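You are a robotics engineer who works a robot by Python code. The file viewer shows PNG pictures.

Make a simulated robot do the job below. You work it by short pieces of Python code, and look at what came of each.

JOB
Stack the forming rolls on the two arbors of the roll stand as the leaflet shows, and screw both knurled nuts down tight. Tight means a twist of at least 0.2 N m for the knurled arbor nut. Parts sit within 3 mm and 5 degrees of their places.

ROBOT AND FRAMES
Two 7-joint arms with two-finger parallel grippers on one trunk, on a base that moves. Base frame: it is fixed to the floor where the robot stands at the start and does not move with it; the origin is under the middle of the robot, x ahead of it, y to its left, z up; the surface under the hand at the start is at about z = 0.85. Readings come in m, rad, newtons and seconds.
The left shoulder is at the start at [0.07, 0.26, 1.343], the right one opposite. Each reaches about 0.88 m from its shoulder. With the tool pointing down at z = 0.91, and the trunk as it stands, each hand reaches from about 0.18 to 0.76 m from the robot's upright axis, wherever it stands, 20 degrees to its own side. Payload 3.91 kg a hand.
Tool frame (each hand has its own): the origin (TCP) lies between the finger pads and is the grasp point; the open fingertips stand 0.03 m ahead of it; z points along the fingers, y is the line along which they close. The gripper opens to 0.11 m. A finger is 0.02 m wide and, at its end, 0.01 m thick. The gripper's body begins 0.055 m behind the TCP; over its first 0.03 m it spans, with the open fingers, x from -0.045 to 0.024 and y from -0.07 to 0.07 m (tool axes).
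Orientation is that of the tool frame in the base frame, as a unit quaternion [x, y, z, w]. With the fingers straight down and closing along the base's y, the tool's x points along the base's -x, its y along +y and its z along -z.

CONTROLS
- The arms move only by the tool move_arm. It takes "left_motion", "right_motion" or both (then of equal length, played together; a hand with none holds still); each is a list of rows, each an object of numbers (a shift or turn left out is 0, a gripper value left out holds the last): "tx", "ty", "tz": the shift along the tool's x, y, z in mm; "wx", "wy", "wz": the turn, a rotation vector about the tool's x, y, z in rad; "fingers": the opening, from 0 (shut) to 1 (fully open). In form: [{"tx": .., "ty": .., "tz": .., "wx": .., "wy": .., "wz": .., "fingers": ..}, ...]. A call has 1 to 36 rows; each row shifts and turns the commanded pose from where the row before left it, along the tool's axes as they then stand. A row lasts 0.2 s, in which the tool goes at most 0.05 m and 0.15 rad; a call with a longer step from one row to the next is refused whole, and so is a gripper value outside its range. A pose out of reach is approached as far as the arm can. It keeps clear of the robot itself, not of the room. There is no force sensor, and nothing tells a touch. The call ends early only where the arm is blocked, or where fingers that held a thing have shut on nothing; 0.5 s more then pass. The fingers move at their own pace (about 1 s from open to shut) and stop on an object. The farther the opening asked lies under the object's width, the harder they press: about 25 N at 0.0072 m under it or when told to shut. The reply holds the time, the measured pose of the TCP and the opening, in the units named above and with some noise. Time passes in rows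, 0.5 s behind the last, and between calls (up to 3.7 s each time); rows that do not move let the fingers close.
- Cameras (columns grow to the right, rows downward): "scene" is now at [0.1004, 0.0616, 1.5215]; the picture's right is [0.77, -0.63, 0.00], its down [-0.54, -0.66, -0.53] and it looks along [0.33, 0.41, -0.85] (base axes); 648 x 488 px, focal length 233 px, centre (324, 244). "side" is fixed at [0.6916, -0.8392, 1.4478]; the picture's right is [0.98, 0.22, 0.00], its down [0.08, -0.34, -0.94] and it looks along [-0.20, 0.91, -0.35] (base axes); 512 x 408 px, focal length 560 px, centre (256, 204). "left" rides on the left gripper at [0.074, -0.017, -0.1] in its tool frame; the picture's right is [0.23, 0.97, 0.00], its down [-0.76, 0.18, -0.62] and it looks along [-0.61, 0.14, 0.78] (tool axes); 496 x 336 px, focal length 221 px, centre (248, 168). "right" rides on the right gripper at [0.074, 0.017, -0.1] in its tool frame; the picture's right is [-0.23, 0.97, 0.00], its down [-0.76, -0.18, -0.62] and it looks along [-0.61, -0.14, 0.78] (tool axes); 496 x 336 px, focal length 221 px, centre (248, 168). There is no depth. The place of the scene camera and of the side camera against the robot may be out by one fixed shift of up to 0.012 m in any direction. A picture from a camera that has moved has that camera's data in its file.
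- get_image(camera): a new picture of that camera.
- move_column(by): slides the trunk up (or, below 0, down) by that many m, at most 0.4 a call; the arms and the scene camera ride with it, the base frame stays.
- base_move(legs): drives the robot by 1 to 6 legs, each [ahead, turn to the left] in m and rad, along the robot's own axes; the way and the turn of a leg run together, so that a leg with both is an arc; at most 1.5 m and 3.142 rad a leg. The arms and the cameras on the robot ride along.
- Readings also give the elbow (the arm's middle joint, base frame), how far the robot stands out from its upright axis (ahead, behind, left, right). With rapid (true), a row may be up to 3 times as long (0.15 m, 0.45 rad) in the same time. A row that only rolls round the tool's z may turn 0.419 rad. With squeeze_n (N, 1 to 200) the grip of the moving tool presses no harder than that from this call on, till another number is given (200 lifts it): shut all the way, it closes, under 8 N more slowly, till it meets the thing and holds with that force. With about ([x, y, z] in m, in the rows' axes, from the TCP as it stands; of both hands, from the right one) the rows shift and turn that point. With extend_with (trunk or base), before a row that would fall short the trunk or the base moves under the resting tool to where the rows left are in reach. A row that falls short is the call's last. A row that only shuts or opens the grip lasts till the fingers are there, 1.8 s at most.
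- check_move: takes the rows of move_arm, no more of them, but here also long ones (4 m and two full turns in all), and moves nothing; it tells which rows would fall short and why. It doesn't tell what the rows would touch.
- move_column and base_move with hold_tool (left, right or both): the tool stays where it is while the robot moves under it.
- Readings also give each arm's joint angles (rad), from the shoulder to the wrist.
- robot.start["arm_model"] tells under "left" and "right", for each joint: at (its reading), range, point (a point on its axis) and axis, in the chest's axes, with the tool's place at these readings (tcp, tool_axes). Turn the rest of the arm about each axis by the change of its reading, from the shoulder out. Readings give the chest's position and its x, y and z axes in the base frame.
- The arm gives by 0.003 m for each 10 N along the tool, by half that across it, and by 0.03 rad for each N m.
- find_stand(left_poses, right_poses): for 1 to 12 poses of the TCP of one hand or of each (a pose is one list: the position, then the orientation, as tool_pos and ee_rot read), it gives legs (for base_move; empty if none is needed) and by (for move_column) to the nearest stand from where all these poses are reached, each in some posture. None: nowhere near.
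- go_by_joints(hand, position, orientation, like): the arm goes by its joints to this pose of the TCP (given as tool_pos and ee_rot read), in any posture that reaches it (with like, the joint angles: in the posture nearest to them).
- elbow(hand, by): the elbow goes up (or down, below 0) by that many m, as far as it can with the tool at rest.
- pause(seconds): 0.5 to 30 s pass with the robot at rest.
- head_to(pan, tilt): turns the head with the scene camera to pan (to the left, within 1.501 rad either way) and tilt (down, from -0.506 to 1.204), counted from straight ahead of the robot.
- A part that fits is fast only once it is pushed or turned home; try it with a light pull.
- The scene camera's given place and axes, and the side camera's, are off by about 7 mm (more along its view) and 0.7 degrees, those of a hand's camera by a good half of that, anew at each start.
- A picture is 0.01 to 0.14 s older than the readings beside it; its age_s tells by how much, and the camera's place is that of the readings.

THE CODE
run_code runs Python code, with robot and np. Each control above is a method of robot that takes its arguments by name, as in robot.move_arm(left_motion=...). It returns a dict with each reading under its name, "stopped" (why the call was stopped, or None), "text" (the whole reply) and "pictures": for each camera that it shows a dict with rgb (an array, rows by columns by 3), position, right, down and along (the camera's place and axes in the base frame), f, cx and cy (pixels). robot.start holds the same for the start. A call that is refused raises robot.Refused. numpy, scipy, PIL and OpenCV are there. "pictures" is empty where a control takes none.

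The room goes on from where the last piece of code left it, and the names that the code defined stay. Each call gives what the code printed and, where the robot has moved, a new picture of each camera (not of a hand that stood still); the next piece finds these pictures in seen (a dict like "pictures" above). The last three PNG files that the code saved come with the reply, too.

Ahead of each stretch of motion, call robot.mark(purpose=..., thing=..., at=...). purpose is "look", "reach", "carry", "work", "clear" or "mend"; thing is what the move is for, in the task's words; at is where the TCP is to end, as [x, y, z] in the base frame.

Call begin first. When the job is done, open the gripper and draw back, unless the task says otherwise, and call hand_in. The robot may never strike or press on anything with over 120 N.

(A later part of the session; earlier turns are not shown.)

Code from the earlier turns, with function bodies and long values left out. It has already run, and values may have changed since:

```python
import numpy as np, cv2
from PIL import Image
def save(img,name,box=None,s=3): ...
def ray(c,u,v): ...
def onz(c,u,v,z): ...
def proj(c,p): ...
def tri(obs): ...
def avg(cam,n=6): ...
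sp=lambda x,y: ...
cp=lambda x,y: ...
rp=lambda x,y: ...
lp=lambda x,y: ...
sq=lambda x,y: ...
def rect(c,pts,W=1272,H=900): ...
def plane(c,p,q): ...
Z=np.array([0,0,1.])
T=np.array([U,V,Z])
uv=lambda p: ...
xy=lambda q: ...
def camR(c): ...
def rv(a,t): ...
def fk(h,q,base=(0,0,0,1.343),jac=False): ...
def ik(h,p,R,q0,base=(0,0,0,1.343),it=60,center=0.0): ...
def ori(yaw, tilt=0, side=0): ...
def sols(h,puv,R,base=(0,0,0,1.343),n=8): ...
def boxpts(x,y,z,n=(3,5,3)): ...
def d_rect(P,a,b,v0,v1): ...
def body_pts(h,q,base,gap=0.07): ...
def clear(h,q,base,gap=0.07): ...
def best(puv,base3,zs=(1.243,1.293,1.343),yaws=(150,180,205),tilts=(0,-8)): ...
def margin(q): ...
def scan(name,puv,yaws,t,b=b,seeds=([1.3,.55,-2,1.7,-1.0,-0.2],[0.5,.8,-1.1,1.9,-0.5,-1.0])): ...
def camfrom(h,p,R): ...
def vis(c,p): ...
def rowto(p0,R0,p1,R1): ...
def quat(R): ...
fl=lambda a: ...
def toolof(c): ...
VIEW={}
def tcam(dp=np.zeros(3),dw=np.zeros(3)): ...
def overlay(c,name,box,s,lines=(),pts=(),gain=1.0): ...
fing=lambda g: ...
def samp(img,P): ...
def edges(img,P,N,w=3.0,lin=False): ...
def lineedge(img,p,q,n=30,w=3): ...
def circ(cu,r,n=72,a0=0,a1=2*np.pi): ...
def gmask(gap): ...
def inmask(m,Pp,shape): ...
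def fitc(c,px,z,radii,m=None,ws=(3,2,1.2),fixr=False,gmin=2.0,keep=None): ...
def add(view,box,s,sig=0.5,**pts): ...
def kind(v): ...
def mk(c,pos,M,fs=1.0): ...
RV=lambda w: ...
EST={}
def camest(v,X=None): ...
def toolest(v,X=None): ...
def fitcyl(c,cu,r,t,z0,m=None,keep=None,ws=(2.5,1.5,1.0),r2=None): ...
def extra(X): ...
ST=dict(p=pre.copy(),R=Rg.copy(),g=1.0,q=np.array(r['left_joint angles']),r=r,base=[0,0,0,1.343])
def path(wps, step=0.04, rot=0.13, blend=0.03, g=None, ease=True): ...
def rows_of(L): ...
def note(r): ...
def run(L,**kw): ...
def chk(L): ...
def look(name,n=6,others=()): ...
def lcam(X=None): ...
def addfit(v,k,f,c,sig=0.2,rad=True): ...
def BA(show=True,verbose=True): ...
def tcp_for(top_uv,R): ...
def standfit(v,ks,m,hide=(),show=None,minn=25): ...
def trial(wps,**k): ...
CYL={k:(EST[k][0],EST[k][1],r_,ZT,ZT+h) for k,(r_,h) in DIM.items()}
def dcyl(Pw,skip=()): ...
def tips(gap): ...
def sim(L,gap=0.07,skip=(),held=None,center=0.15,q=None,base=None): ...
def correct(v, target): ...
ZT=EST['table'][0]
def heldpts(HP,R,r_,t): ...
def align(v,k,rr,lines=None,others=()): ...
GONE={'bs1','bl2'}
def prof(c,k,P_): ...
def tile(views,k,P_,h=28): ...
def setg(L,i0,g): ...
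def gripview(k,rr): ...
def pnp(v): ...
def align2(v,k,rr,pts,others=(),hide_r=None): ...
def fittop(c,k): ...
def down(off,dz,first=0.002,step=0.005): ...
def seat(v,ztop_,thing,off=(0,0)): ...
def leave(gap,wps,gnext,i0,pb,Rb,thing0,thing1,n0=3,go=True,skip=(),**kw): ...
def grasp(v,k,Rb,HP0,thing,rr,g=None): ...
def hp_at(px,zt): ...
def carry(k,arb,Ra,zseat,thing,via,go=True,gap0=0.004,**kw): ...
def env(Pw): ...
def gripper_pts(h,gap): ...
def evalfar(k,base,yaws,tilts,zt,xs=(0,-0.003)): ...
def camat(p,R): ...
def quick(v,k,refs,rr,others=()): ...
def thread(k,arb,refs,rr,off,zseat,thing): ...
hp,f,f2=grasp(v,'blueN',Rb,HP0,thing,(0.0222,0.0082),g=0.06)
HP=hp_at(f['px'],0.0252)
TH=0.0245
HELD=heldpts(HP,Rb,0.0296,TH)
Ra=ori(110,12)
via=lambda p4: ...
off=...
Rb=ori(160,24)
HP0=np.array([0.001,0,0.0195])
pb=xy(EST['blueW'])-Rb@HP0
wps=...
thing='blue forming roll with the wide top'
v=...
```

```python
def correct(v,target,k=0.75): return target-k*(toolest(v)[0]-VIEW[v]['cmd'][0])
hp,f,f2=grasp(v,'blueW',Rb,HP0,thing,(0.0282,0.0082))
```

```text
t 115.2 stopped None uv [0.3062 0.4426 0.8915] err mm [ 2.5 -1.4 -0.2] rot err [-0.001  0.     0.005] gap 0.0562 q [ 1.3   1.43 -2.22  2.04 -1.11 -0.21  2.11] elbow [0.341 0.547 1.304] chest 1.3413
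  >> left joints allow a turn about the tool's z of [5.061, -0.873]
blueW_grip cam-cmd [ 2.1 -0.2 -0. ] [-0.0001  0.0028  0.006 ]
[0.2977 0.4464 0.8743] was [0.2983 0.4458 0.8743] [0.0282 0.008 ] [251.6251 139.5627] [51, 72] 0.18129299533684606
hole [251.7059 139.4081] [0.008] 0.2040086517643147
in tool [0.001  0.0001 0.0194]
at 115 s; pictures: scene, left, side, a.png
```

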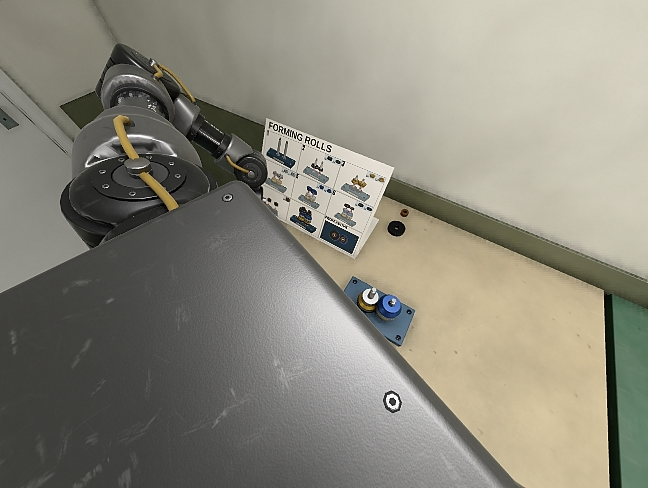

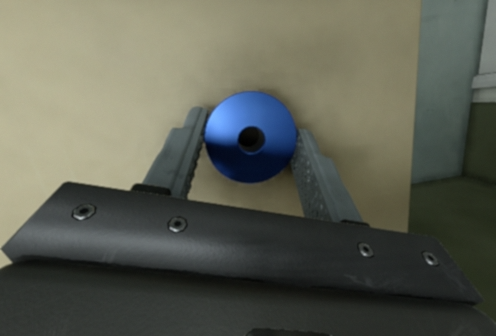

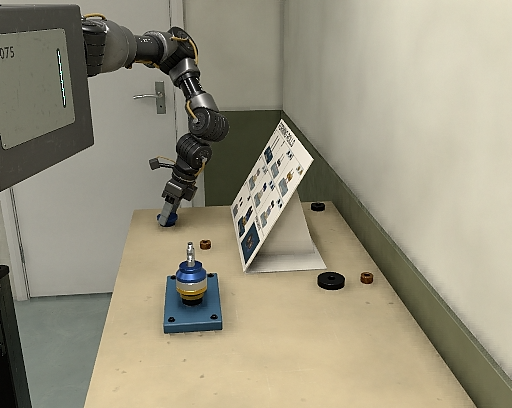

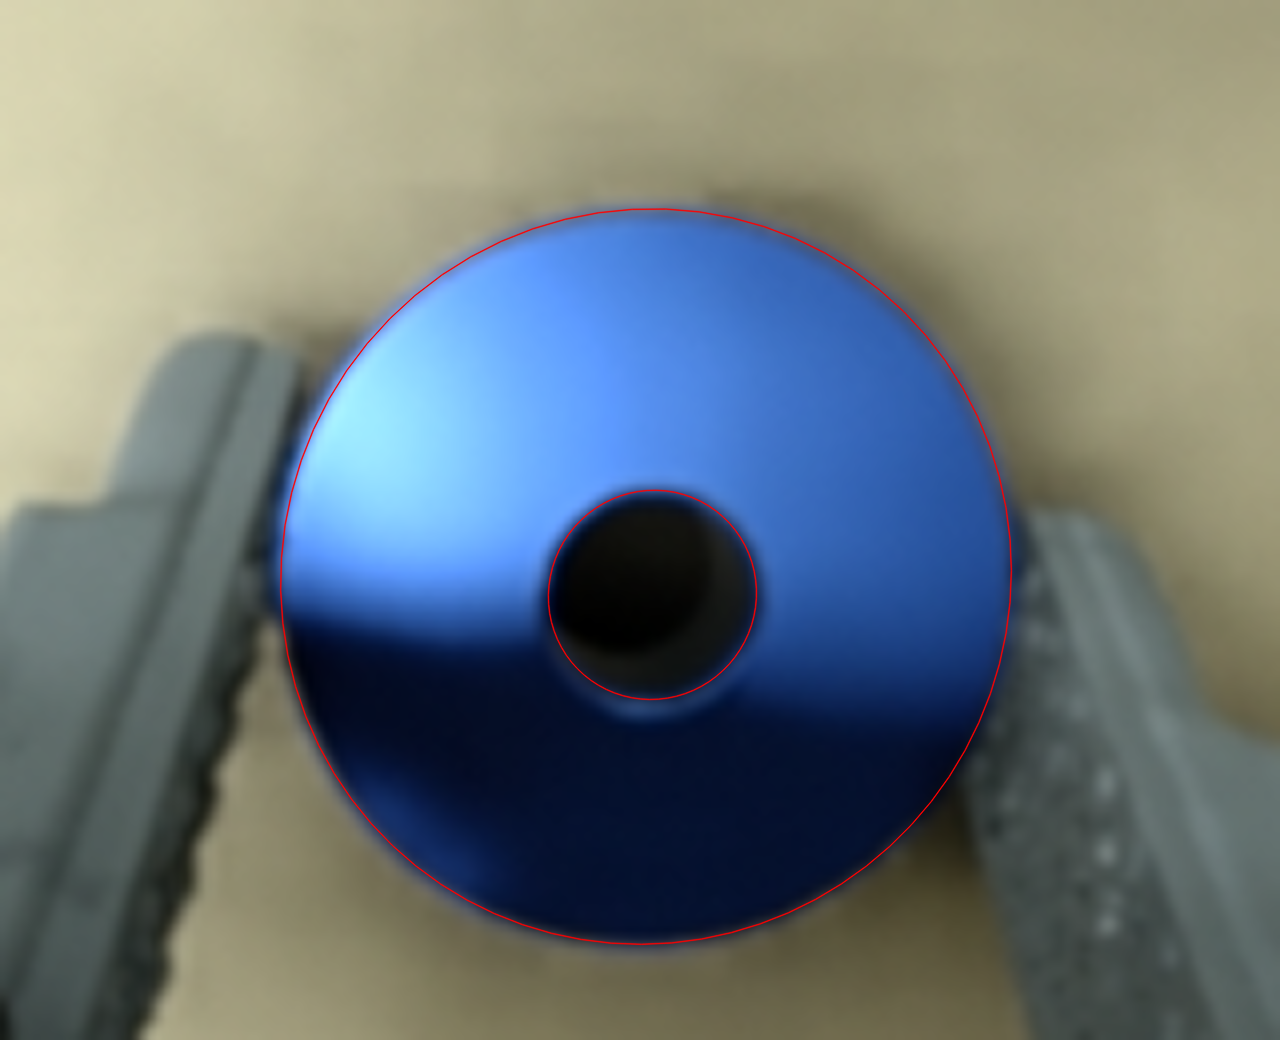

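```python
HP=hp_at(f['px'],0.0194);print(HP);TH=0.0245;HELD=heldpts(HP,Rb,0.0282,TH);HELD[16:]=heldpts(HP,Rb,0.021,TH)[16:];GONE.add('blueW')
Ra=ori(115,24)
via=lambda p4:[(ST['p']+xy((0.006,-0.005,0.05)),Rb),(xy((0.365,0.30,1.0)),ori(143,24)),(xy((0.382,0.13,1.045)),ori(122,24))]
if carry('blueW','topL',Ra,0.9528,thing,via,gap0=0.005,rot=0.14,blend=0.035,step=0.036):
    v='blueW_over';off,ez=quick(v,'topL',['topR'],(0.0282,0.0082))
```

```text
[0.001  0.0001 0.0194]
min grip-leaf, grip-wall, arm-leaf, arm-wall, margin, ok [0.137 0.34  0.152 0.214 0.03  0.   ] at [ 6 10  0 10  3  3] of 16 q end [ 1.78  0.06 -2.14  2.08 -1.17  0.31  2.69] {'arbL': 0.013, 'arbR': 0.024}
min grip-leaf, grip-wall, arm-leaf, arm-wall, margin, ok [0.14  0.356 0.211 0.234 0.311 1.   ] at [2 2 2 2 0 0] of 3 q end [ 1.66  0.03 -2.21  1.99 -1.14  0.21  2.64] {'silL': 0.002, 'silS': 0.0, 'goldN': 0.018, 'goldW': 0.017, 'blueN': 0.002, 'arbL': 0.012, 'arbR': 0.014, 'blueNb': 0.002}
every row is in reach 16
t 119.1 stopped None uv [0.3683 0.0186 1.0236] err mm [ 2.  -0.8 -0. ] rot err [-0.003  0.002  0.001] gap 0.0562 q [ 1.76  0.07 -2.12  2.07 -1.2   0.3   2.68] elbow [0.507 0.096 1.398] chest 1.3424
  >> left joints allow a turn about the tool's z of [5.76, -0.349]
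blueW_over cam-cmd [ 2.4  0.3 -0.5] [-0.0006  0.005   0.0019]
   topR d mm [ 0.  -0.4] r [5.3] 0.07 [72]
   sFL d mm [ 0.2 -0.7] r [6.8] 0.15 [72] True
   sBL d mm [ 0.  -0.3] r [6.7] 0.11 [72] True
pnp ['topR', 'sFL', 'sBL'] [-0.2 -0.2  0.3  0.2  0.1 -0. ] cost 1.0 est-cmd [ 2.2  0.1 -0.2]
offset [ -1.1635  -0.2056 -29.0347]
at 119 s; pictures: scene, left, side, a.png
```

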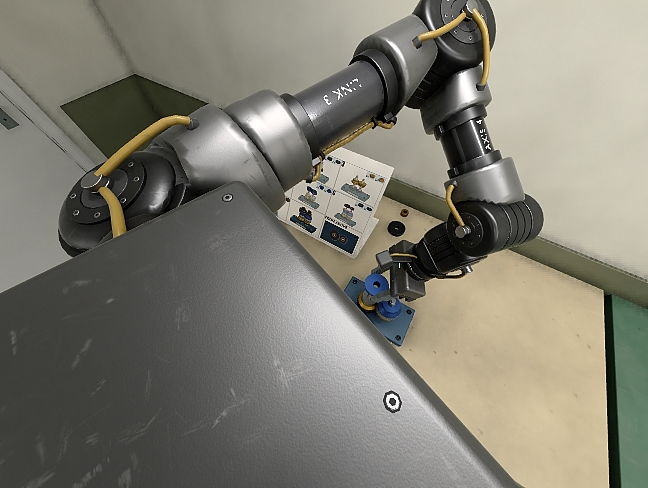

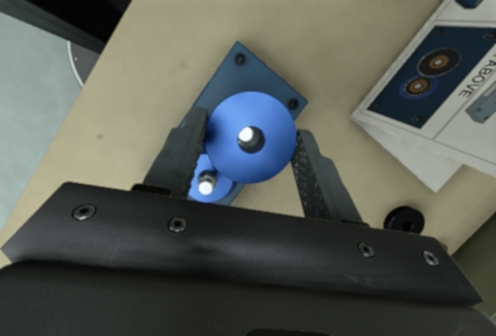

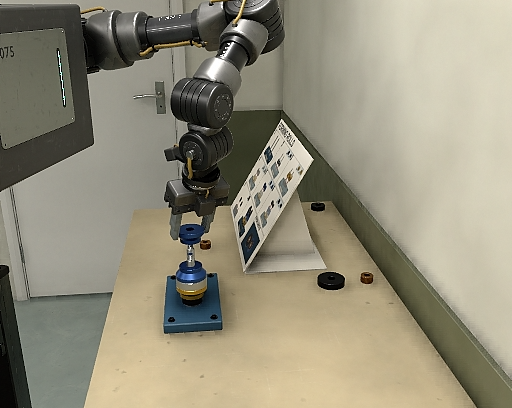

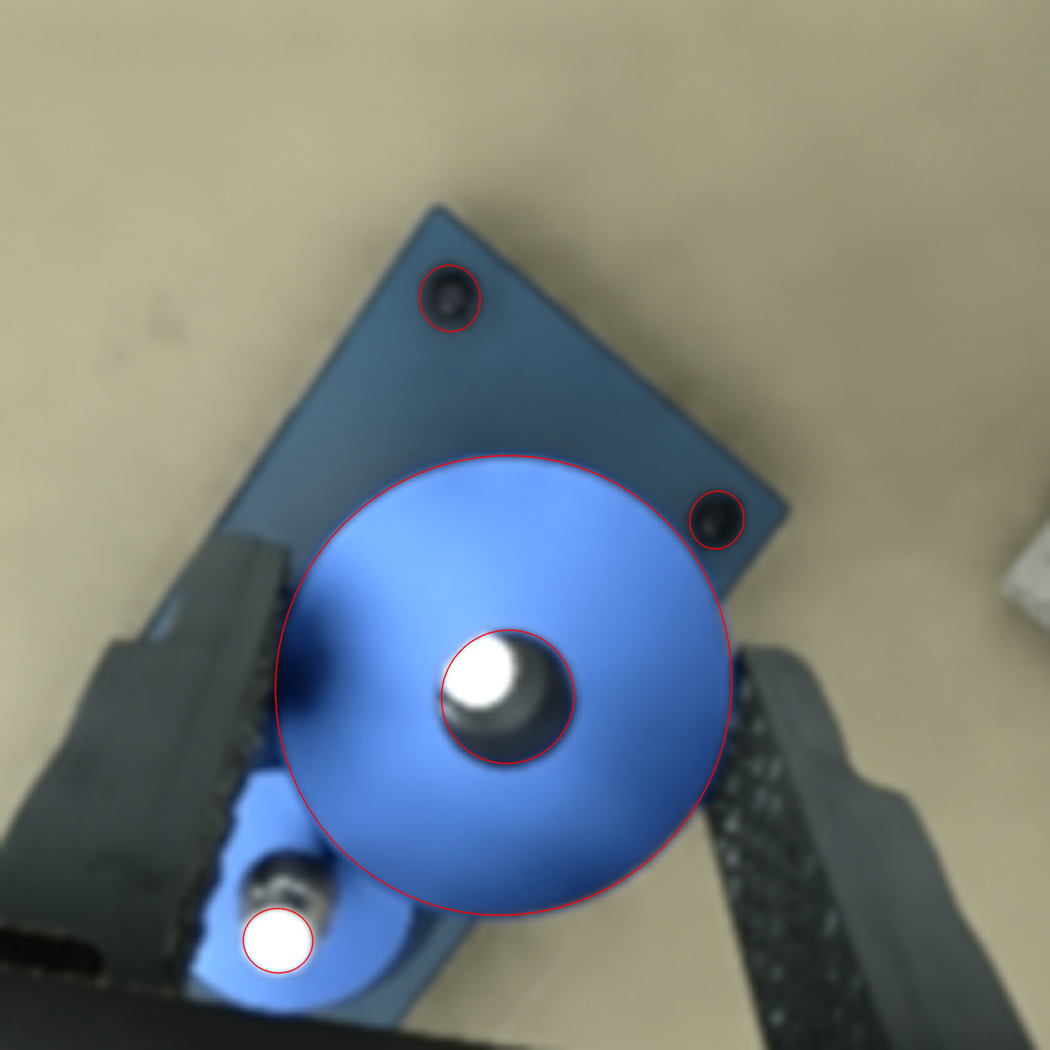

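```python
thread('blueW','topL',['topR'],(0.0282,0.0082),off*[0.85,0.85,1],0.9528,thing)
```

```text
t 120.2 stopped None uv [0.3648 0.0206 1.0088] err mm [-0.5  1.4 -0.8] rot err [-0.001  0.002  0.002] gap 0.0562 q [ 1.72  0.06 -2.13  2.06 -1.2   0.27  2.68] elbow [0.506 0.097 1.384] chest 1.3424
  >> left joints allow a turn about the tool's z of [5.76, -0.349]
blueW_on cam-cmd [ 0.2 -0.1 -1.2] [-0.0011  0.0032  0.001 ]
   sFL d mm [0.4 0.2] r [7.] 0.1 [72] True
   sBL d mm [0.3 0.7] r [6.7] 0.11 [72] True
pnp ['sFL', 'sBL'] [-0.7  0.3  0.2 -0.2  0.  -0. ] cost 1.7 est-cmd [-0.4  0.4 -1. ]
offset [  2.4155  -0.2901 -14.2049]
STOP 1
at 120 s; pictures: scene, left, side, a.png
```

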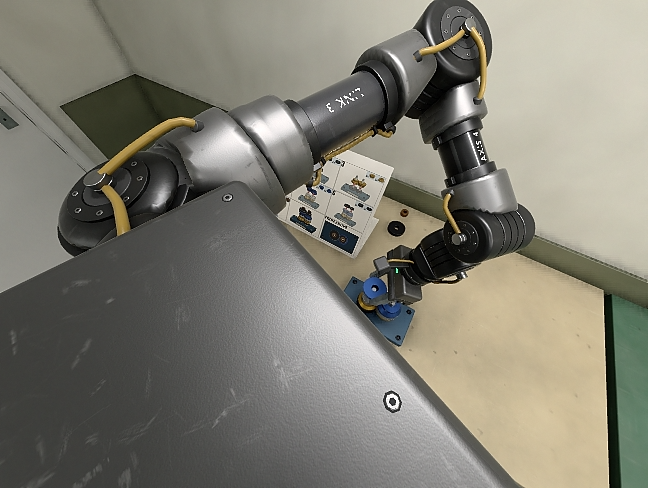

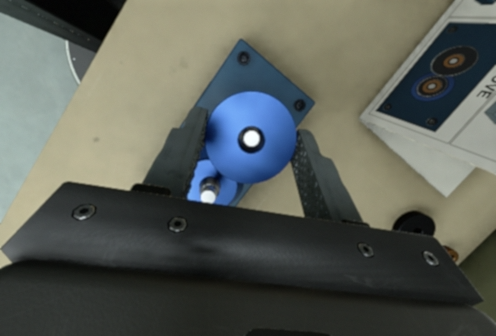

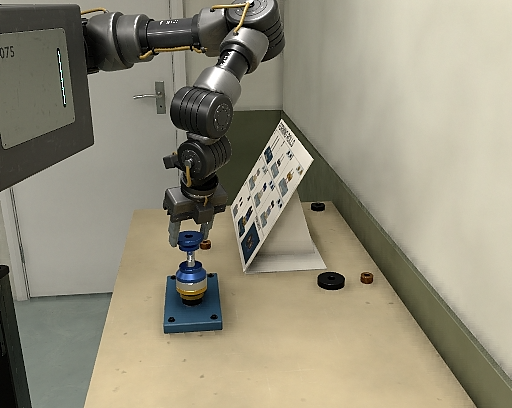

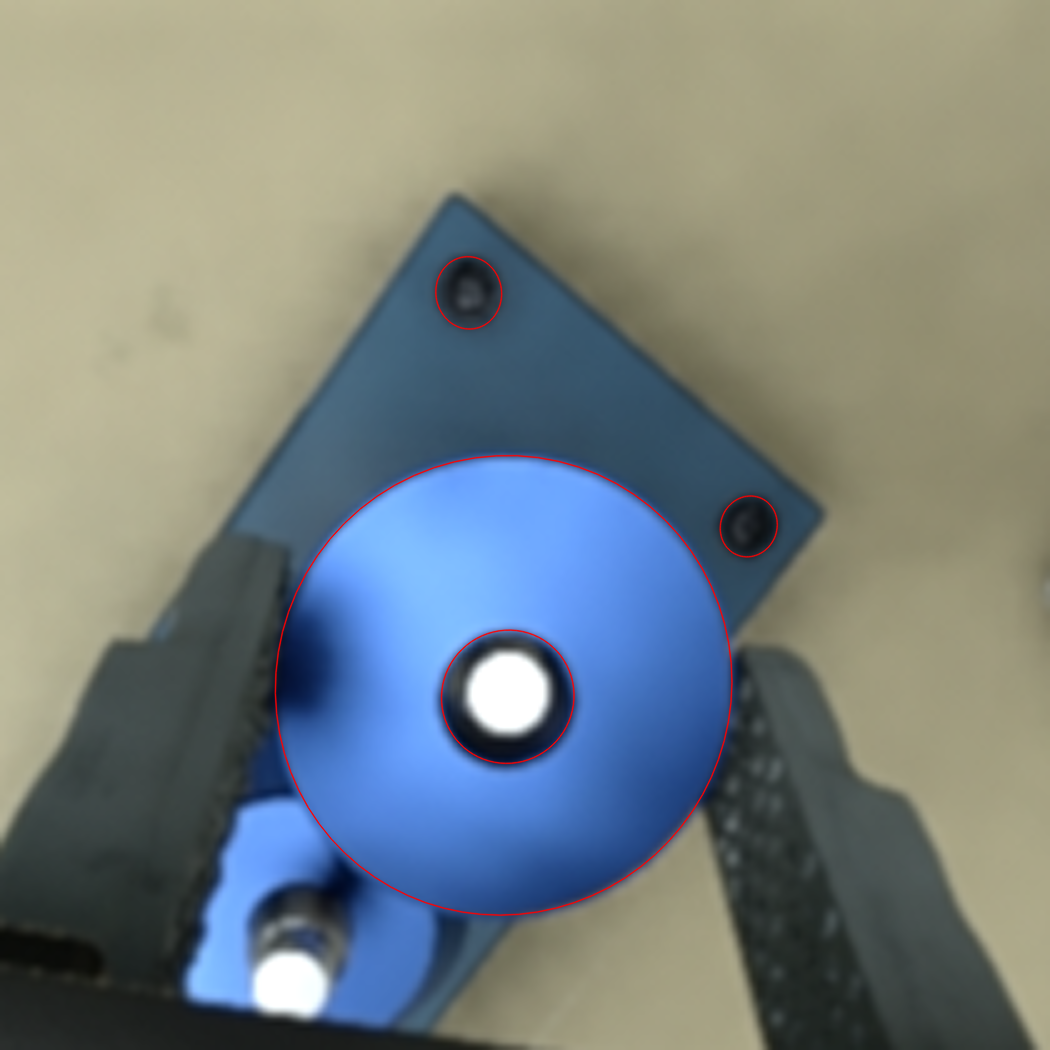

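```python
c=camest('blueW_on');f=fittop(c,'topL')
run([(ST['p']+xy((0.0015,-0.0002,0)),ST['R'],None)])
off,ez0=quick('blueW_onb','topL',['topR'],(0.0282,0.0082));f=fittop(camest('blueW_onb'),'topL')
```

```text
topL d mm [-0.2  0.2] r [5.6] 0.06 [72]
t 120.6 stopped None uv [0.3664 0.0188 1.009 ] err mm [-0.4 -0.1 -0.6] rot err [-0.001  0.002  0.002] gap 0.0562 q [ 1.72  0.06 -2.13  2.05 -1.2   0.27  2.67] elbow [0.506 0.097 1.384] chest 1.3424
  >> left joints allow a turn about the tool's z of [5.76, -0.349]
blueW_onb cam-cmd [-0.3 -1.6  0.1] [0.002  0.0034 0.0025]
   sFL d mm [-0.2 -0.5] r [7.1] 0.15 [72] True
   sBL d mm [-0.2 -0.3] r [6.7] 0.09 [72] True
pnp ['sFL', 'sBL'] [-0.3  1.  -0.3  0.1 -0.  -0.1] cost 1.2 est-cmd [-0.2 -0.6 -0.3]
offset [  0.7874   0.9063 -14.9347]
   topL d mm [ 0.1 -0.4] r [5.5] 0.05 [72]
at 121 s; pictures: scene, side, a.png
```

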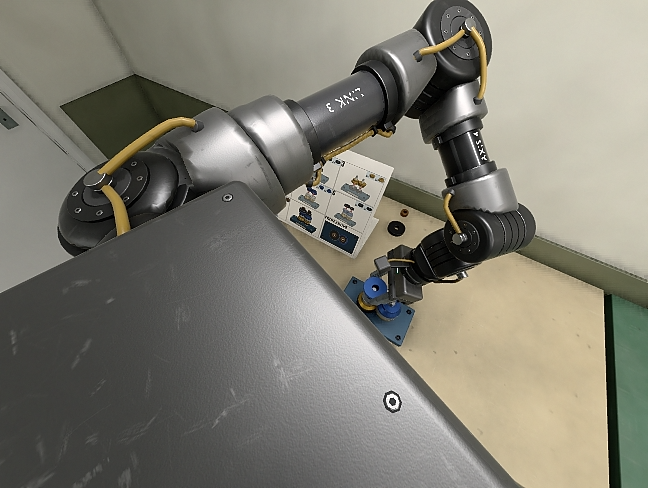

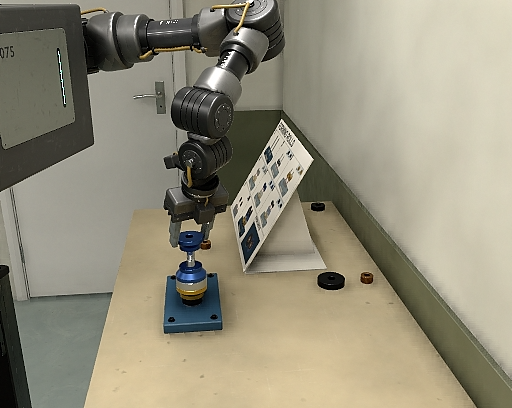

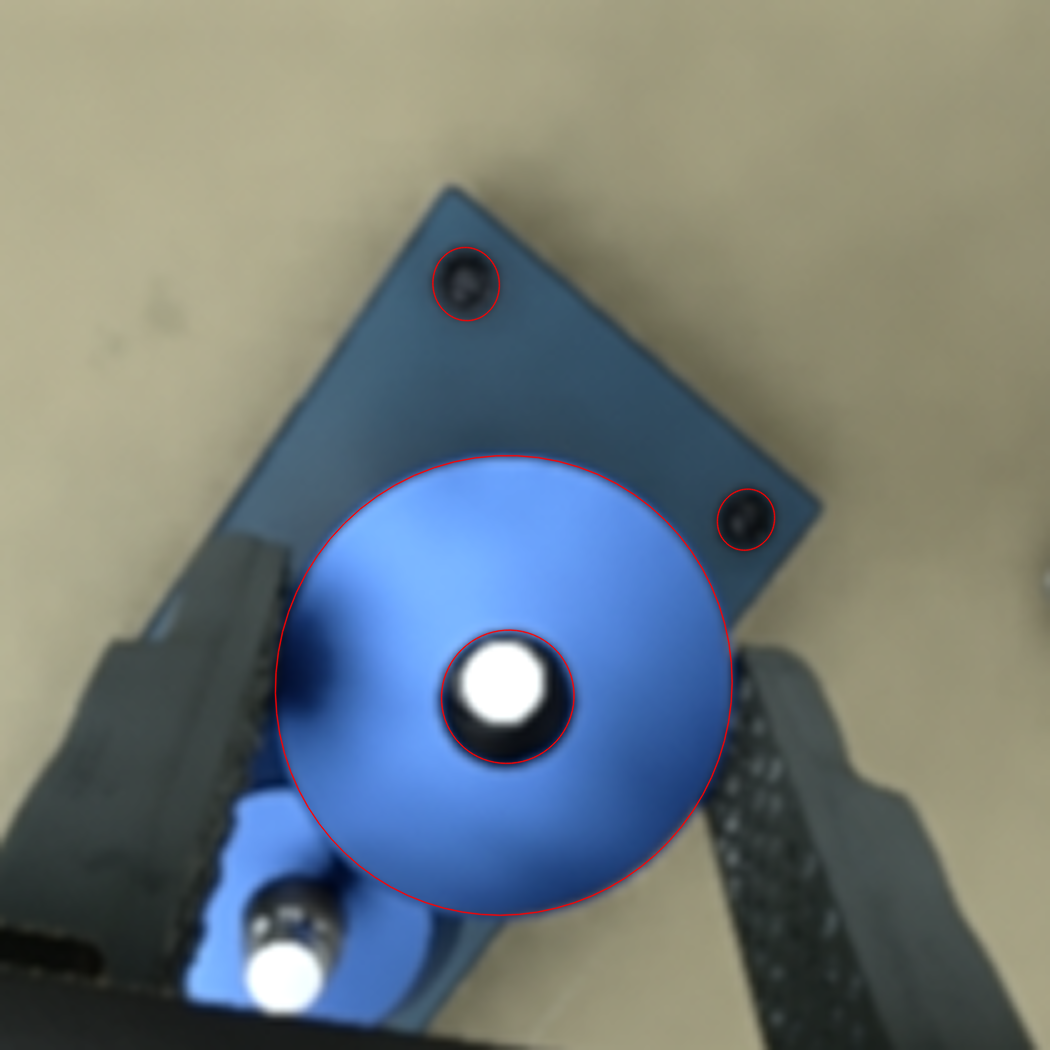

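```python
def thread2(k,v1,arb,refs,rr,off,ez0,zseat,thing):
    down(off*0.8,0.0135,first=0.001,step=0.0045)
    off,ez=quick(k+'_on2',arb,refs,rr);fs=[]
    for s in (v1,k+'_on2'):
        c=camest(s);p,R=toolest(s);fs.append(fitc(c,proj(lcam(),HP),(p+R@HP)[2],rr[:1],gmask(ST['r']['left_finger_gap']),fixr=True,keep=lambda Pp,i:Pp[:,1]>140)['px'])
    print('slip px',fs[1]-fs[0])
    if not(np.hypot(*off[:2])<0.0013 and ez-ez0<0.002 and np.linalg.norm(fs[1]-fs[0])<1.2): print('STOP 2');return
    seat(k+'_on2',zseat-0.0005,thing,off*0.5);seatview(k,rr,zseat)
def seatview(k,rr,zseat):
    v=k+'_seat';c=look(v,others=('side','right'));p,R=toolest(v);print('top at',uv(p+R@HP),'expected',zseat)
    overlay(c,'a.png',(170,0,340,200),5,[proj(c,circ(uv(p+R@HP),r_,73,0,6.37)) for r_ in rr],gain=1.1)
    Image.fromarray(np.hstack([overlay(VIEW[v+'_side'],None,(150,220,240,320),7),overlay(VIEW[v+'_right'],None,(125,0,235,100),7)])).save('b.png')
thread2('blueW','blueW_onb','topL',['topR'],(0.0282,0.0082),np.array([0.0009,0.0006,0]),ez0,0.9528,thing)
```

```text
t 121.7 stopped None uv [0.3679 0.0196 0.9956] err mm [ 0.4  0.1 -0.5] rot err [0.001 0.007 0.   ] gap 0.0562 q [ 1.7   0.05 -2.15  2.02 -1.19  0.26  2.65] elbow [0.508 0.094 1.375] chest 1.3424
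  >> left joints allow a turn about the tool's z of [5.76, -0.349]
blueW_on2 cam-cmd [ 0.4 -0.6  0.5] [0.0034 0.0069 0.0034]
   topL d mm [ 0.4 -0.2] r [5.6] 0.07 [72]
   sFL d mm [ 0.6 -0.1] r [7.] 0.14 [72] True
   sBL d mm [ 0.4 -0. ] r [6.8] 0.09 [72] True
pnp ['topL', 'sFL', 'sBL'] [-0.5  0.4 -0.6 -0.1  0.1  0. ] cost 1.0 est-cmd [ 0.1 -0.1 -0.1]
offset [-0.2131 -0.1099 -1.6468]
slip px [-0.1116 -0.0666]
t 122.8 stopped None uv [0.3673 0.0194 0.9701] err mm [-0.1 -0.   0.5] rot err [0.    0.005 0.002] gap 0.0562 q [ 1.64  0.04 -2.18  1.98 -1.19  0.21  2.62] elbow [0.506 0.09  1.352] chest 1.3425
  >> left joints allow a turn about the tool's z of [5.585, -0.349]
blueW_seat cam-cmd [ 0.9 -0.1  0.1] [0.0018 0.0065 0.0024]
top at [0.3641 0.0274 0.9527] expected 0.9528
at 123 s; pictures: scene, left, side, a.png, b.png
```

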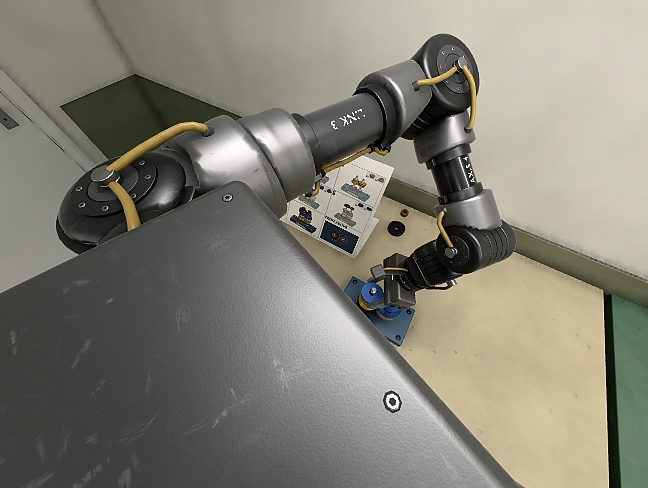

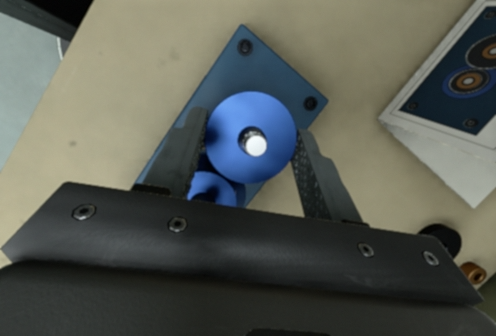

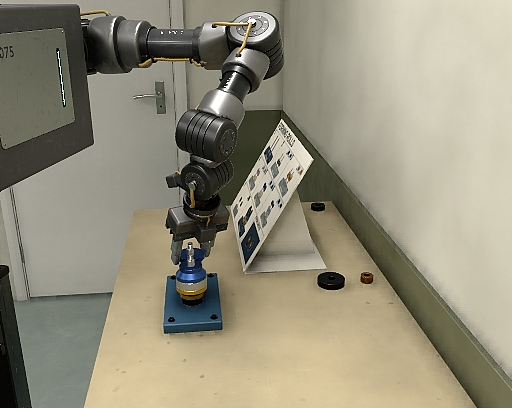

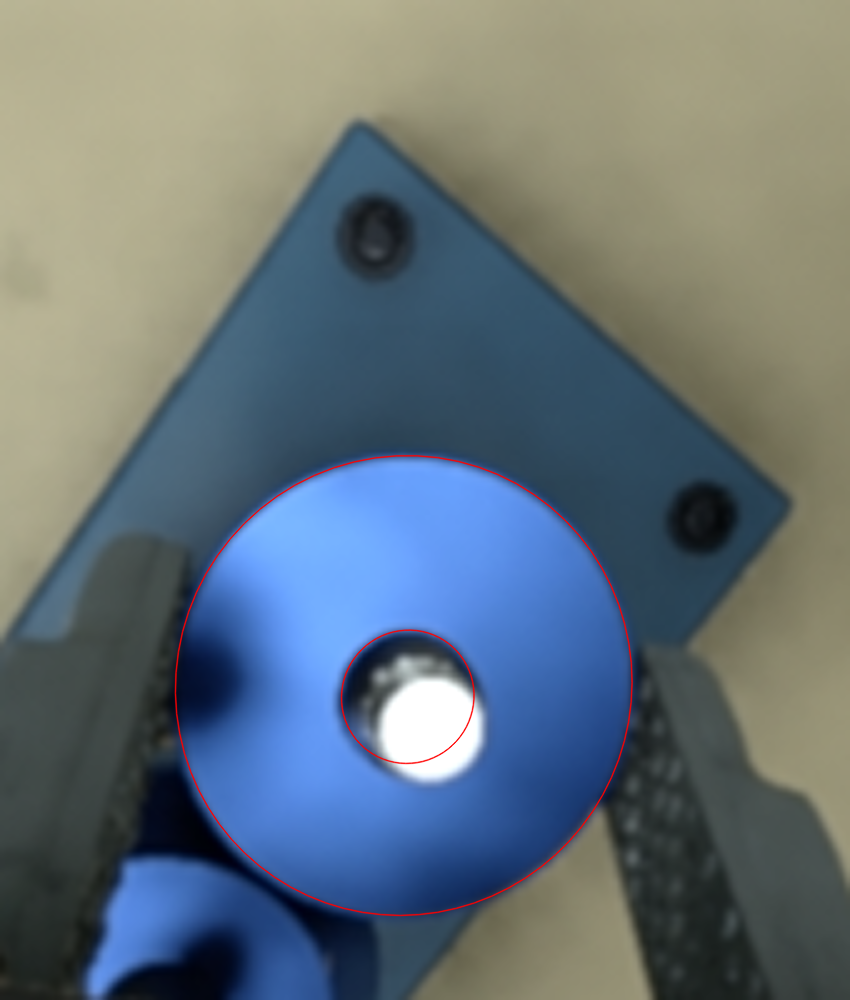

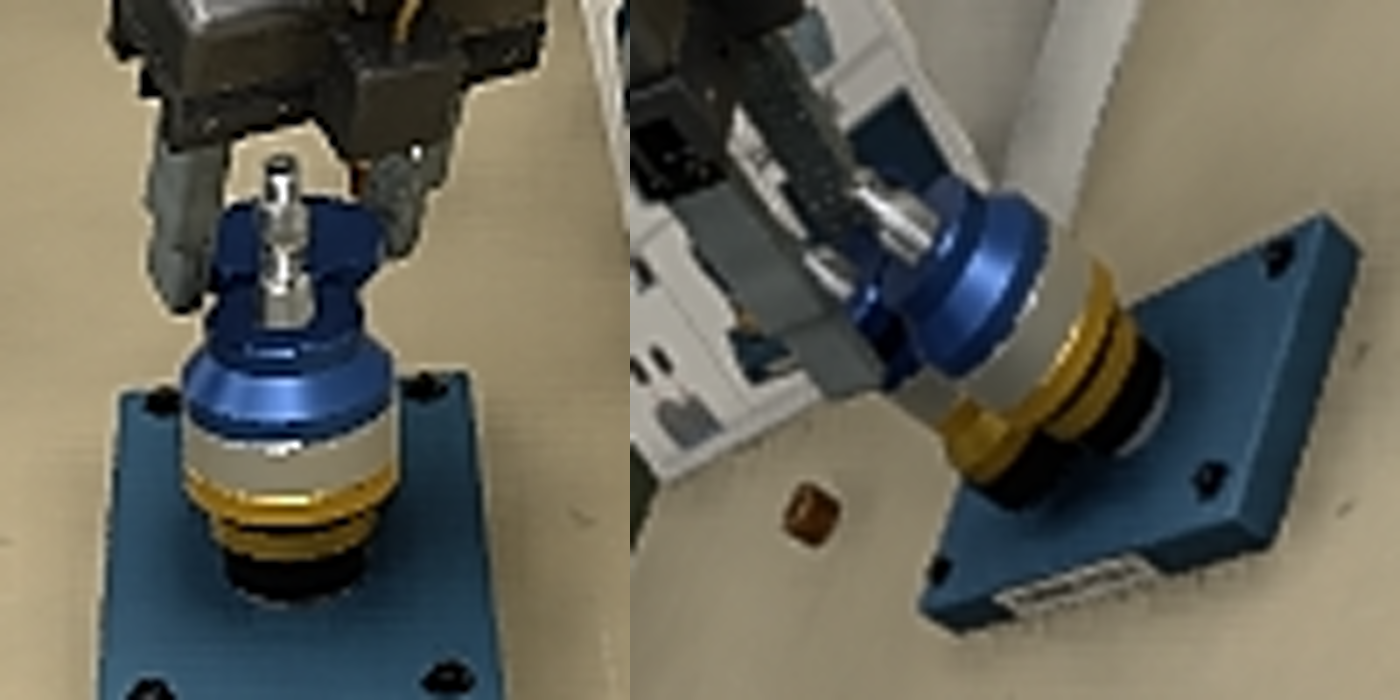

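```python
CYL['blueW']=(*EST['topL'][:2],.0283,0.928,0.953)
def env(Pw):
    Pq=Pw[:,:3]@T.T;r=Pw[:,3]
    leaf=np.minimum(d_rect(Pq,(0.479,0.85),(0.634,1.116),0.123,0.554),d_rect(Pq,(0.667,0.85),(0.603,1.06),0.20,0.475))
    leaf=np.minimum(leaf,d_rect(Pq,(0.479,0.852),(0.673,0.852),0.122,0.554))
    dado=np.hypot(np.maximum(0.793-Pq[:,0],0),np.maximum(Pq[:,2]-0.94,0))
    return (leaf-r).min(),(np.minimum(0.804-Pq[:,0],dado)-r).min()
b=(0,0,0,1.343)
for o in evalfar('bl1',b,range(60,200,15),(0,5,10,15),0.0205,xs=(0,))[:10]: print('  ',o)
print('nut2')
for o in evalfar('nut2',b,range(140,220,10),(0,),0.0195,xs=(0,))[:5]: print('  ',o)
for base in [(0,0,0,1.29),(0.04,0,0,1.343),(0.07,0,0,1.343)]:
    print('nut2',base)
    for o in evalfar('nut2',base,range(150,210,10),(0,),0.0195,xs=(0,))[:2]: print('  ',o)
for base in [(0,0,0,1.343),(0,0,0,1.30),(0.04,0,0,1.343),(0.06,0,0,1.343),(0.08,0,0,1.343),(0.1,0,0,1.343)]:
    print('bs2',base)
    for o in evalfar('bs2',base,range(130,235,10),(0,-4,-8,-12),0.0215,xs=(0,))[:4]: print('  ',o)
    for y,t,k,z in ((85,-5,'topR',1.035),(90,0,'topR',1.03),(90,0,'topL',1.025)):
        q,ok=ik('left',xy((*EST[k][:2],z)),ori(y,t),VIEW['goldW_over']['q'],base,it=30,center=0.15);print('     ',k,t,q.round(2),ok)
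```

```text
(0.0561, 75, 15, 0, array([0.056, 0.071, 0.066, 0.103]), array([ 1.42,  0.15, -2.23,  0.9 , -1.14,  0.12,  0.92]))
   (0.054, 75, 10, 0, array([0.054, 0.069, 0.05 , 0.098]), array([ 1.42,  0.22, -2.18,  0.96, -1.09,  0.12,  0.9 ]))
   (0.048, 90, 15, 0, array([0.048, 0.07 , 0.07 , 0.089]), array([ 1.4 ,  0.09, -2.29,  0.76, -1.16,  0.26,  1.11]))
   (0.0479, 60, 15, 0, array([0.048, 0.076, 0.06 , 0.116]), array([ 1.43,  0.2 , -2.2 ,  1.02, -1.1 ,  0.01,  0.73]))
   (0.0475, 90, 10, 0, array([0.048, 0.07 , 0.052, 0.089]), array([ 1.41,  0.19, -2.19,  0.87, -1.12,  0.2 ,  1.11]))
   (0.0464, 60, 10, 0, array([0.046, 0.072, 0.047, 0.107]), array([ 1.43,  0.25, -2.18,  1.04, -1.05,  0.05,  0.69]))
   (0.0415, 105, 15, 0, array([0.042, 0.061, 0.074, 0.075]), array([ 1.39,  0.03, -2.41,  0.63, -1.13,  0.47,  1.34]))
   (0.0397, 75, 5, 0, array([0.053, 0.067, 0.036, 0.094]), array([ 1.42,  0.28, -2.14,  1.  , -1.04,  0.13,  0.88]))
   (0.0396, 90, 5, 0, array([0.05 , 0.07 , 0.036, 0.089]), array([ 1.41,  0.27, -2.12,  0.95, -1.07,  0.16,  1.1 ]))
   (0.0379, 60, 5, 0, array([0.045, 0.069, 0.034, 0.098]), array([ 1.43,  0.3 , -2.15,  1.05, -1.01,  0.11,  0.64]))
nut2
nut2 (0, 0, 0, 1.29)
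   (0.0072, 180, 0, 0, array([0.07 , 0.007, 0.024, 0.008]), array([ 1.45,  0.12, -2.41,  0.48, -0.97,  0.65,  2.53]))
   (0.0068, 160, 0, 0, array([0.082, 0.007, 0.023, 0.008]), array([ 1.46,  0.13, -2.42,  0.51, -0.95,  0.65,  2.2 ]))
nut2 (0.04, 0, 0, 1.343)
   (0.0071, 180, 0, 0, array([0.07 , 0.007, 0.027, 0.008]), array([ 1.31,  0.26, -1.88,  0.59, -1.15,  0.16,  2.31]))
   (0.0068, 160, 0, 0, array([0.082, 0.007, 0.03 , 0.008]), array([ 1.34,  0.26, -1.96,  0.64, -1.11,  0.21,  2.02]))
nut2 (0.07, 0, 0, 1.343)
   (0.0071, 180, 0, 0, array([0.07 , 0.007, 0.031, 0.008]), array([ 1.3 ,  0.4 , -1.77,  0.9 , -1.18, -0.01,  2.43]))
   (0.0068, 160, 0, 0, array([0.082, 0.007, 0.035, 0.008]), array([ 1.33,  0.4 , -1.86,  0.92, -1.13,  0.04,  2.12]))
bs2 (0, 0, 0, 1.343)
   (-0.0062, 210, -12, 0, array([ 0.001,  0.027, -0.01 ,  0.059]), array([ 1.19,  0.83, -1.94,  0.4 , -0.85,  0.34,  2.24]))
   (-0.0078, 220, -12, 0, array([ 0.014,  0.019, -0.012,  0.054]), array([ 1.2 ,  0.8 , -2.03,  0.37, -0.85,  0.37,  2.46]))
   (-0.0094, 200, -12, 0, array([-0.009,  0.03 , -0.012,  0.062]), array([ 1.19,  0.86, -1.92,  0.43, -0.83,  0.35,  2.07]))
   (-0.0109, 230, -12, 0, array([ 0.029,  0.012, -0.015,  0.049]), array([ 1.22,  0.76, -2.18,  0.35, -0.81,  0.46,  2.73]))
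      topR -5 [ 1.77  0.19 -2.03  2.32 -1.07 -0.19  2.29] True
      topR 0 [ 1.78  0.13 -2.05  2.28 -1.09 -0.12  2.4 ] True
      topL 0 [ 1.78  0.23 -2.11  2.4  -1.08 -0.21  2.4 ] True
bs2 (0, 0, 0, 1.3)
   (-0.0019, 230, -12, 0, array([ 0.029,  0.012, -0.006,  0.049]), array([ 1.27,  0.86, -1.78,  0.43, -1.06,  0.14,  2.46]))
   (-0.003, 220, -12, 0, array([ 0.014,  0.019, -0.007,  0.054]), array([ 1.26,  0.91, -1.73,  0.52, -1.04,  0.11,  2.3 ]))
   (-0.0035, 210, -12, 0, array([ 0.001,  0.027, -0.008,  0.059]), array([ 1.26,  0.95, -1.74,  0.57, -1.  ,  0.13,  2.15]))
   (-0.0066, 210, -8, 0, array([ 0.01 ,  0.022, -0.011,  0.046]), array([ 1.33,  0.84, -2.15,  0.42, -0.91,  0.5 ,  2.29]))
      topR -5 [ 1.88  0.21 -1.98  2.37 -1.06 -0.08  2.34] True
      topR 0 [ 1.89  0.14 -2.    2.33 -1.08 -0.01  2.44] True
      topL 0 [ 1.9   0.25 -2.06  2.46 -1.07 -0.1   2.44] True
bs2 (0.04, 0, 0, 1.343)
   (0.0088, 230, -8, 0, array([0.032, 0.009, 0.005, 0.04 ]), array([ 1.16,  0.9 , -1.74,  0.46, -1.01,  0.21,  2.45]))
   (0.0087, 220, -8, 0, array([0.022, 0.015, 0.005, 0.043]), array([ 1.16,  0.94, -1.73,  0.52, -0.99,  0.2 ,  2.3 ]))
   (0.0071, 210, -8, 0, array([0.01 , 0.022, 0.003, 0.046]), array([ 1.16,  0.96, -1.75,  0.56, -0.96,  0.22,  2.15]))
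   (0.0049, 230, -12, 0, array([0.029, 0.012, 0.001, 0.049]), array([ 1.1 ,  0.99, -1.55,  0.66, -1.01, -0.03,  2.47]))
      topR -5 [ 1.78  0.11 -2.06  2.45 -1.05 -0.27  2.47] True
      topR 0 [ 1.79  0.05 -2.07  2.4  -1.08 -0.19  2.58] True
      topL 0 [ 1.79  0.13 -2.16  2.48 -1.05 -0.3   2.58] False
bs2 (0.06, 0, 0, 1.343)
   (0.0138, 210, -4, 0, array([0.019, 0.017, 0.01 , 0.033]), array([ 1.18,  0.96, -1.85,  0.52, -0.98,  0.34,  2.15]))
   (0.0123, 170, -4, 0, array([0.015, 0.02 , 0.008, 0.035]), array([ 1.21,  0.97, -2.  ,  0.56, -0.88,  0.46,  1.55]))
   (0.0115, 160, -4, 0, array([0.031, 0.018, 0.008, 0.034]), array([ 1.22,  0.96, -2.04,  0.55, -0.86,  0.51,  1.39]))
   (0.0111, 220, -8, 0, array([0.022, 0.015, 0.007, 0.043]), array([ 1.12,  1.04, -1.63,  0.7 , -1.  ,  0.09,  2.32]))
      topR -5 [ 1.8   0.05 -2.08  2.48 -1.03 -0.32  2.56] False
      topR 0 [ 1.79 -0.   -2.08  2.45 -1.06 -0.23  2.67] True
      topL 0 [ 1.8   0.07 -2.19  2.48 -1.02 -0.36  2.68] False
bs2 (0.08, 0, 0, 1.343)
   (0.0171, 150, -4, 0, array([0.037, 0.017, 0.013, 0.033]), array([ 1.21,  1.05, -1.97,  0.68, -0.88,  0.43,  1.2 ]))
   (0.0171, 160, -4, 0, array([0.031, 0.018, 0.013, 0.034]), array([ 1.2 ,  1.06, -1.92,  0.69, -0.89,  0.38,  1.37]))
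   (0.0171, 210, -4, 0, array([0.019, 0.017, 0.014, 0.033]), array([ 1.14,  1.06, -1.73,  0.69, -1.  ,  0.22,  2.16]))
   (0.0152, 170, -4, 0, array([0.015, 0.02 , 0.013, 0.035]), array([ 1.19,  1.06, -1.88,  0.7 , -0.91,  0.35,  1.53]))
      topR -5 [ 1.81 -0.02 -2.11  2.48 -1.01 -0.37  2.66] False
      topR 0 [ 1.8  -0.06 -2.1   2.48 -1.05 -0.27  2.77] False
      topL 0 [ 1.81 -0.01 -2.22  2.48 -1.   -0.41  2.78] False
bs2 (0.1, 0, 0, 1.343)
   (0.0179, 160, -4, 0, array([0.031, 0.018, 0.016, 0.034]), array([ 1.18,  1.14, -1.86,  0.82, -0.9 ,  0.31,  1.37]))
   (0.0171, 150, -4, 0, array([0.037, 0.017, 0.016, 0.033]), array([ 1.2 ,  1.13, -1.9 ,  0.8 , -0.88,  0.35,  1.2 ]))
   (0.0171, 210, -4, 0, array([0.019, 0.017, 0.016, 0.033]), array([ 1.11,  1.14, -1.68,  0.82, -0.99,  0.16,  2.19]))
   (0.0152, 170, -4, 0, array([0.015, 0.02 , 0.016, 0.035]), array([ 1.17,  1.14, -1.83,  0.83, -0.91,  0.28,  1.54]))
      topR -5 [ 1.83 -0.1  -2.13  2.48 -0.99 -0.42  2.77] False
      topR 0 [ 1.82 -0.14 -2.11  2.48 -1.03 -0.31  2.87] False
      topL 0 [ 1.82 -0.09 -2.25  2.48 -0.98 -0.47  2.89] False
at 123 s; pictures: none, as the robot has not moved
```

```python
Rb=ori(90,14);HP0=np.array([0.0,0,0.0218]);pb=xy(EST['bl1'])-Rb@HP0;print('corner',(pb+Rb@[-0.01,0,0.03])[2]-EST['table'][0])
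wps=[(ST['p']+xy((0.001,0,0.06)),ST['R']),(xy((0.52,0.02,1.015)),ori(102,18)),(pb+xy((-0.012,-0.005,0.065)),Rb),(pb+0.028*Z,Rb)]
thing='large black forming roll'
if leave(0.072,wps,0.078,4,pb,Rb,'blue forming roll with the wide top',thing,n0=2,rot=0.14,blend=0.025):
    v='bl1_pre';c=look(v)
    F=standfit(v,('nut2','bl1'),gmask(0.078));pnp(v)
    overlay(c,'a.png',(0,0,496,250),3,sum([f['lines'] for f in F.values()],[]));
```

```text
corner 0.002562031523834718
min grip-leaf, grip-wall, arm-leaf, arm-wall, margin, ok [0.009 0.07  0.072 0.089 0.136 1.   ] at [10 13 13 12 11  0] of 14 q end [ 1.45  0.09 -2.42  0.85 -1.04  0.34  1.23] {'bl1': 0.009, 'silL': 0.018, 'silS': 0.018, 'nut2': 0.015, 'blueN': 0.012, 'blueW': 0.008, 'arbL': 0.021, 'arbR': 0.017, 'blueNb': 0.014}
every row is in reach 12
t 124.1 stopped None uv [0.3732 0.0192 1.0189] err mm [ 1.  -0.2 -1.3] rot err [-0.001 -0.003  0.002] gap 0.0722 q [ 1.75  0.07 -2.12  2.06 -1.2   0.29  2.66] elbow [0.508 0.104 1.396] chest 1.3419
  >> left joints allow a turn about the tool's z of [5.76, -0.349]
t 126.6 stopped None uv [0.666  0.0506 0.9114] err mm [ 0.8 -0.7 -0.5] rot err [-0.004 -0.001  0.006] gap 0.0783 q [ 1.47  0.15 -2.25  0.89 -1.18  0.24  1.15] elbow [0.513 0.13  1.284] chest 1.3424
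  >> left joints allow a turn about the tool's z of [4.363, -2.094]
bl1_pre cam-cmd [ 1.5 -0.8 -0.5] [-0.0043 -0.0013  0.0057]
   nut2 d mm [ 0.3 -0.5] r [13.6  6.1] 0.12 [38, 56] True
   bl1 d mm [-0.3 -0.4] r [30.] 0.07 [72] True
pnp ['nut2', 'bl1'] [-0.3  0.2 -0.3  0.   0.1  0. ] cost 0.9 est-cmd [ 1.3 -0.4 -0.7]
at 127 s; pictures: scene, left, side, a.png
```

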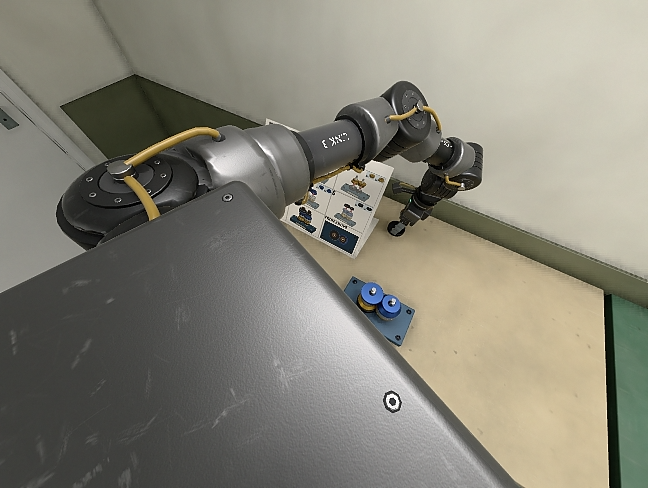

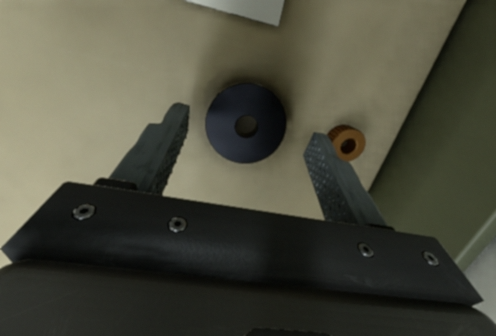

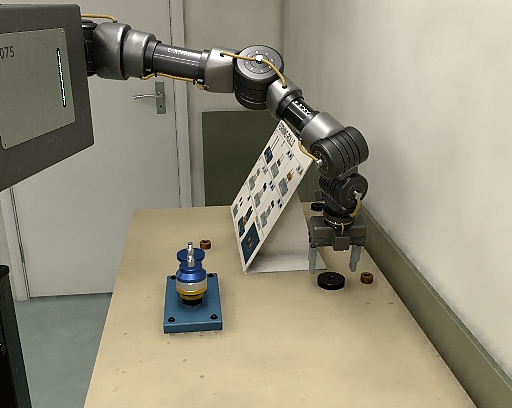

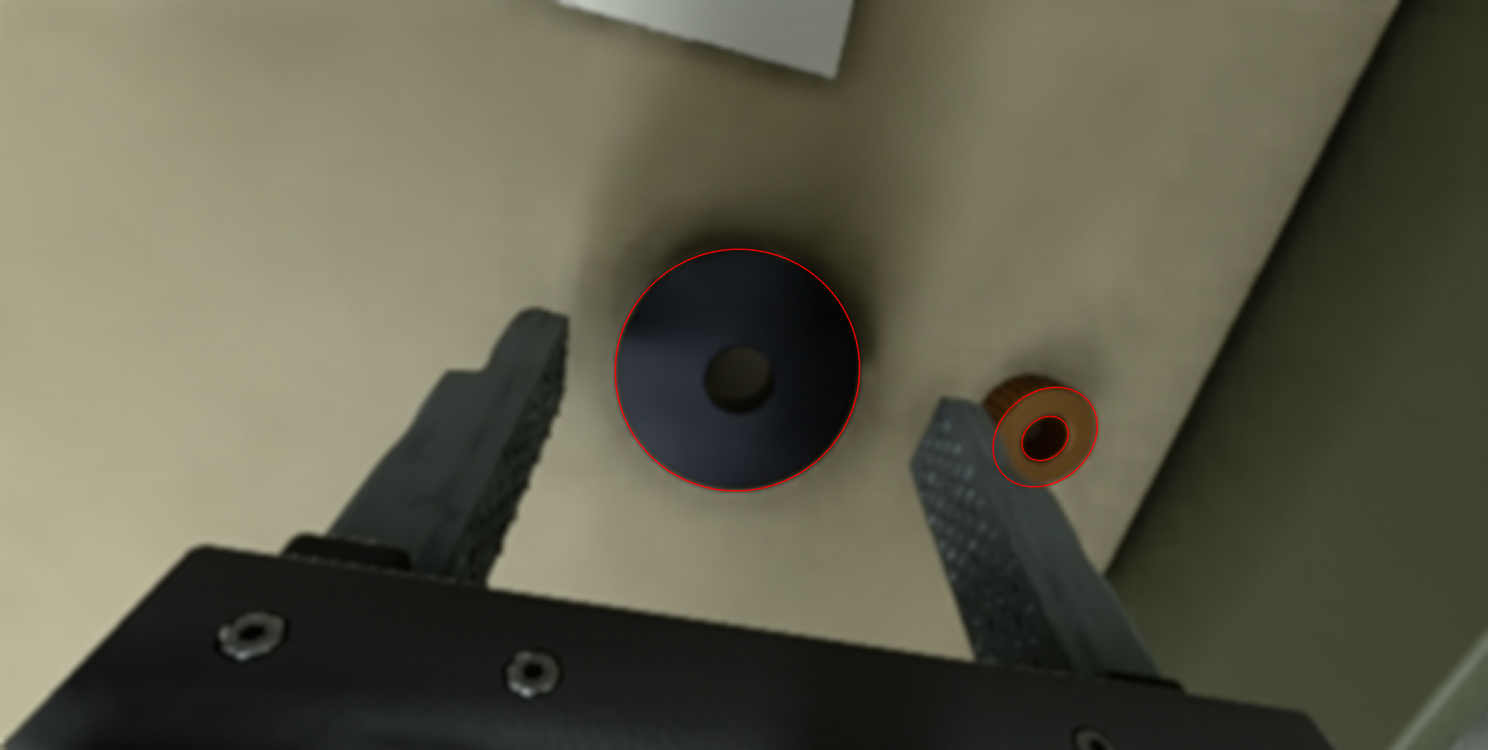

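```python
print('foot corner',uv(onz(camest(v),836/3,80/3,EST['foot'][2])),EST['foot'])
hp,f,f2=grasp(v,'bl1',Rb,HP0,thing,(0.03,0.0086))
```

```text
foot corner [0.673  0.1237 0.8524] [0.6724 0.1232 0.8524]
t 128.7 stopped None uv [0.665  0.0501 0.8822] err mm [ 0.8 -1.5 -2.2] rot err [-0.006  0.001  0.006] gap 0.059 q [ 1.4   0.12 -2.22  0.78 -1.18  0.21  1.09] elbow [0.507 0.123 1.259] chest 1.3423
  >> left joints allow a turn about the tool's z of [4.189, -2.269]
bl1_grip cam-cmd [ 0.7 -1.2 -2. ] [-0.0032 -0.0001  0.005 ]
[0.665  0.0561 0.8627] was [0.6652 0.0566 0.8627] [0.0296 0.0087] [251.3004 138.7908] [51, 72] 0.1443090681002166
hole [251.232  138.9554] [0.0087] 0.12252482593822979
in tool [ 0.0009 -0.      0.0204]
at 129 s; pictures: scene, left, side, a.png
```

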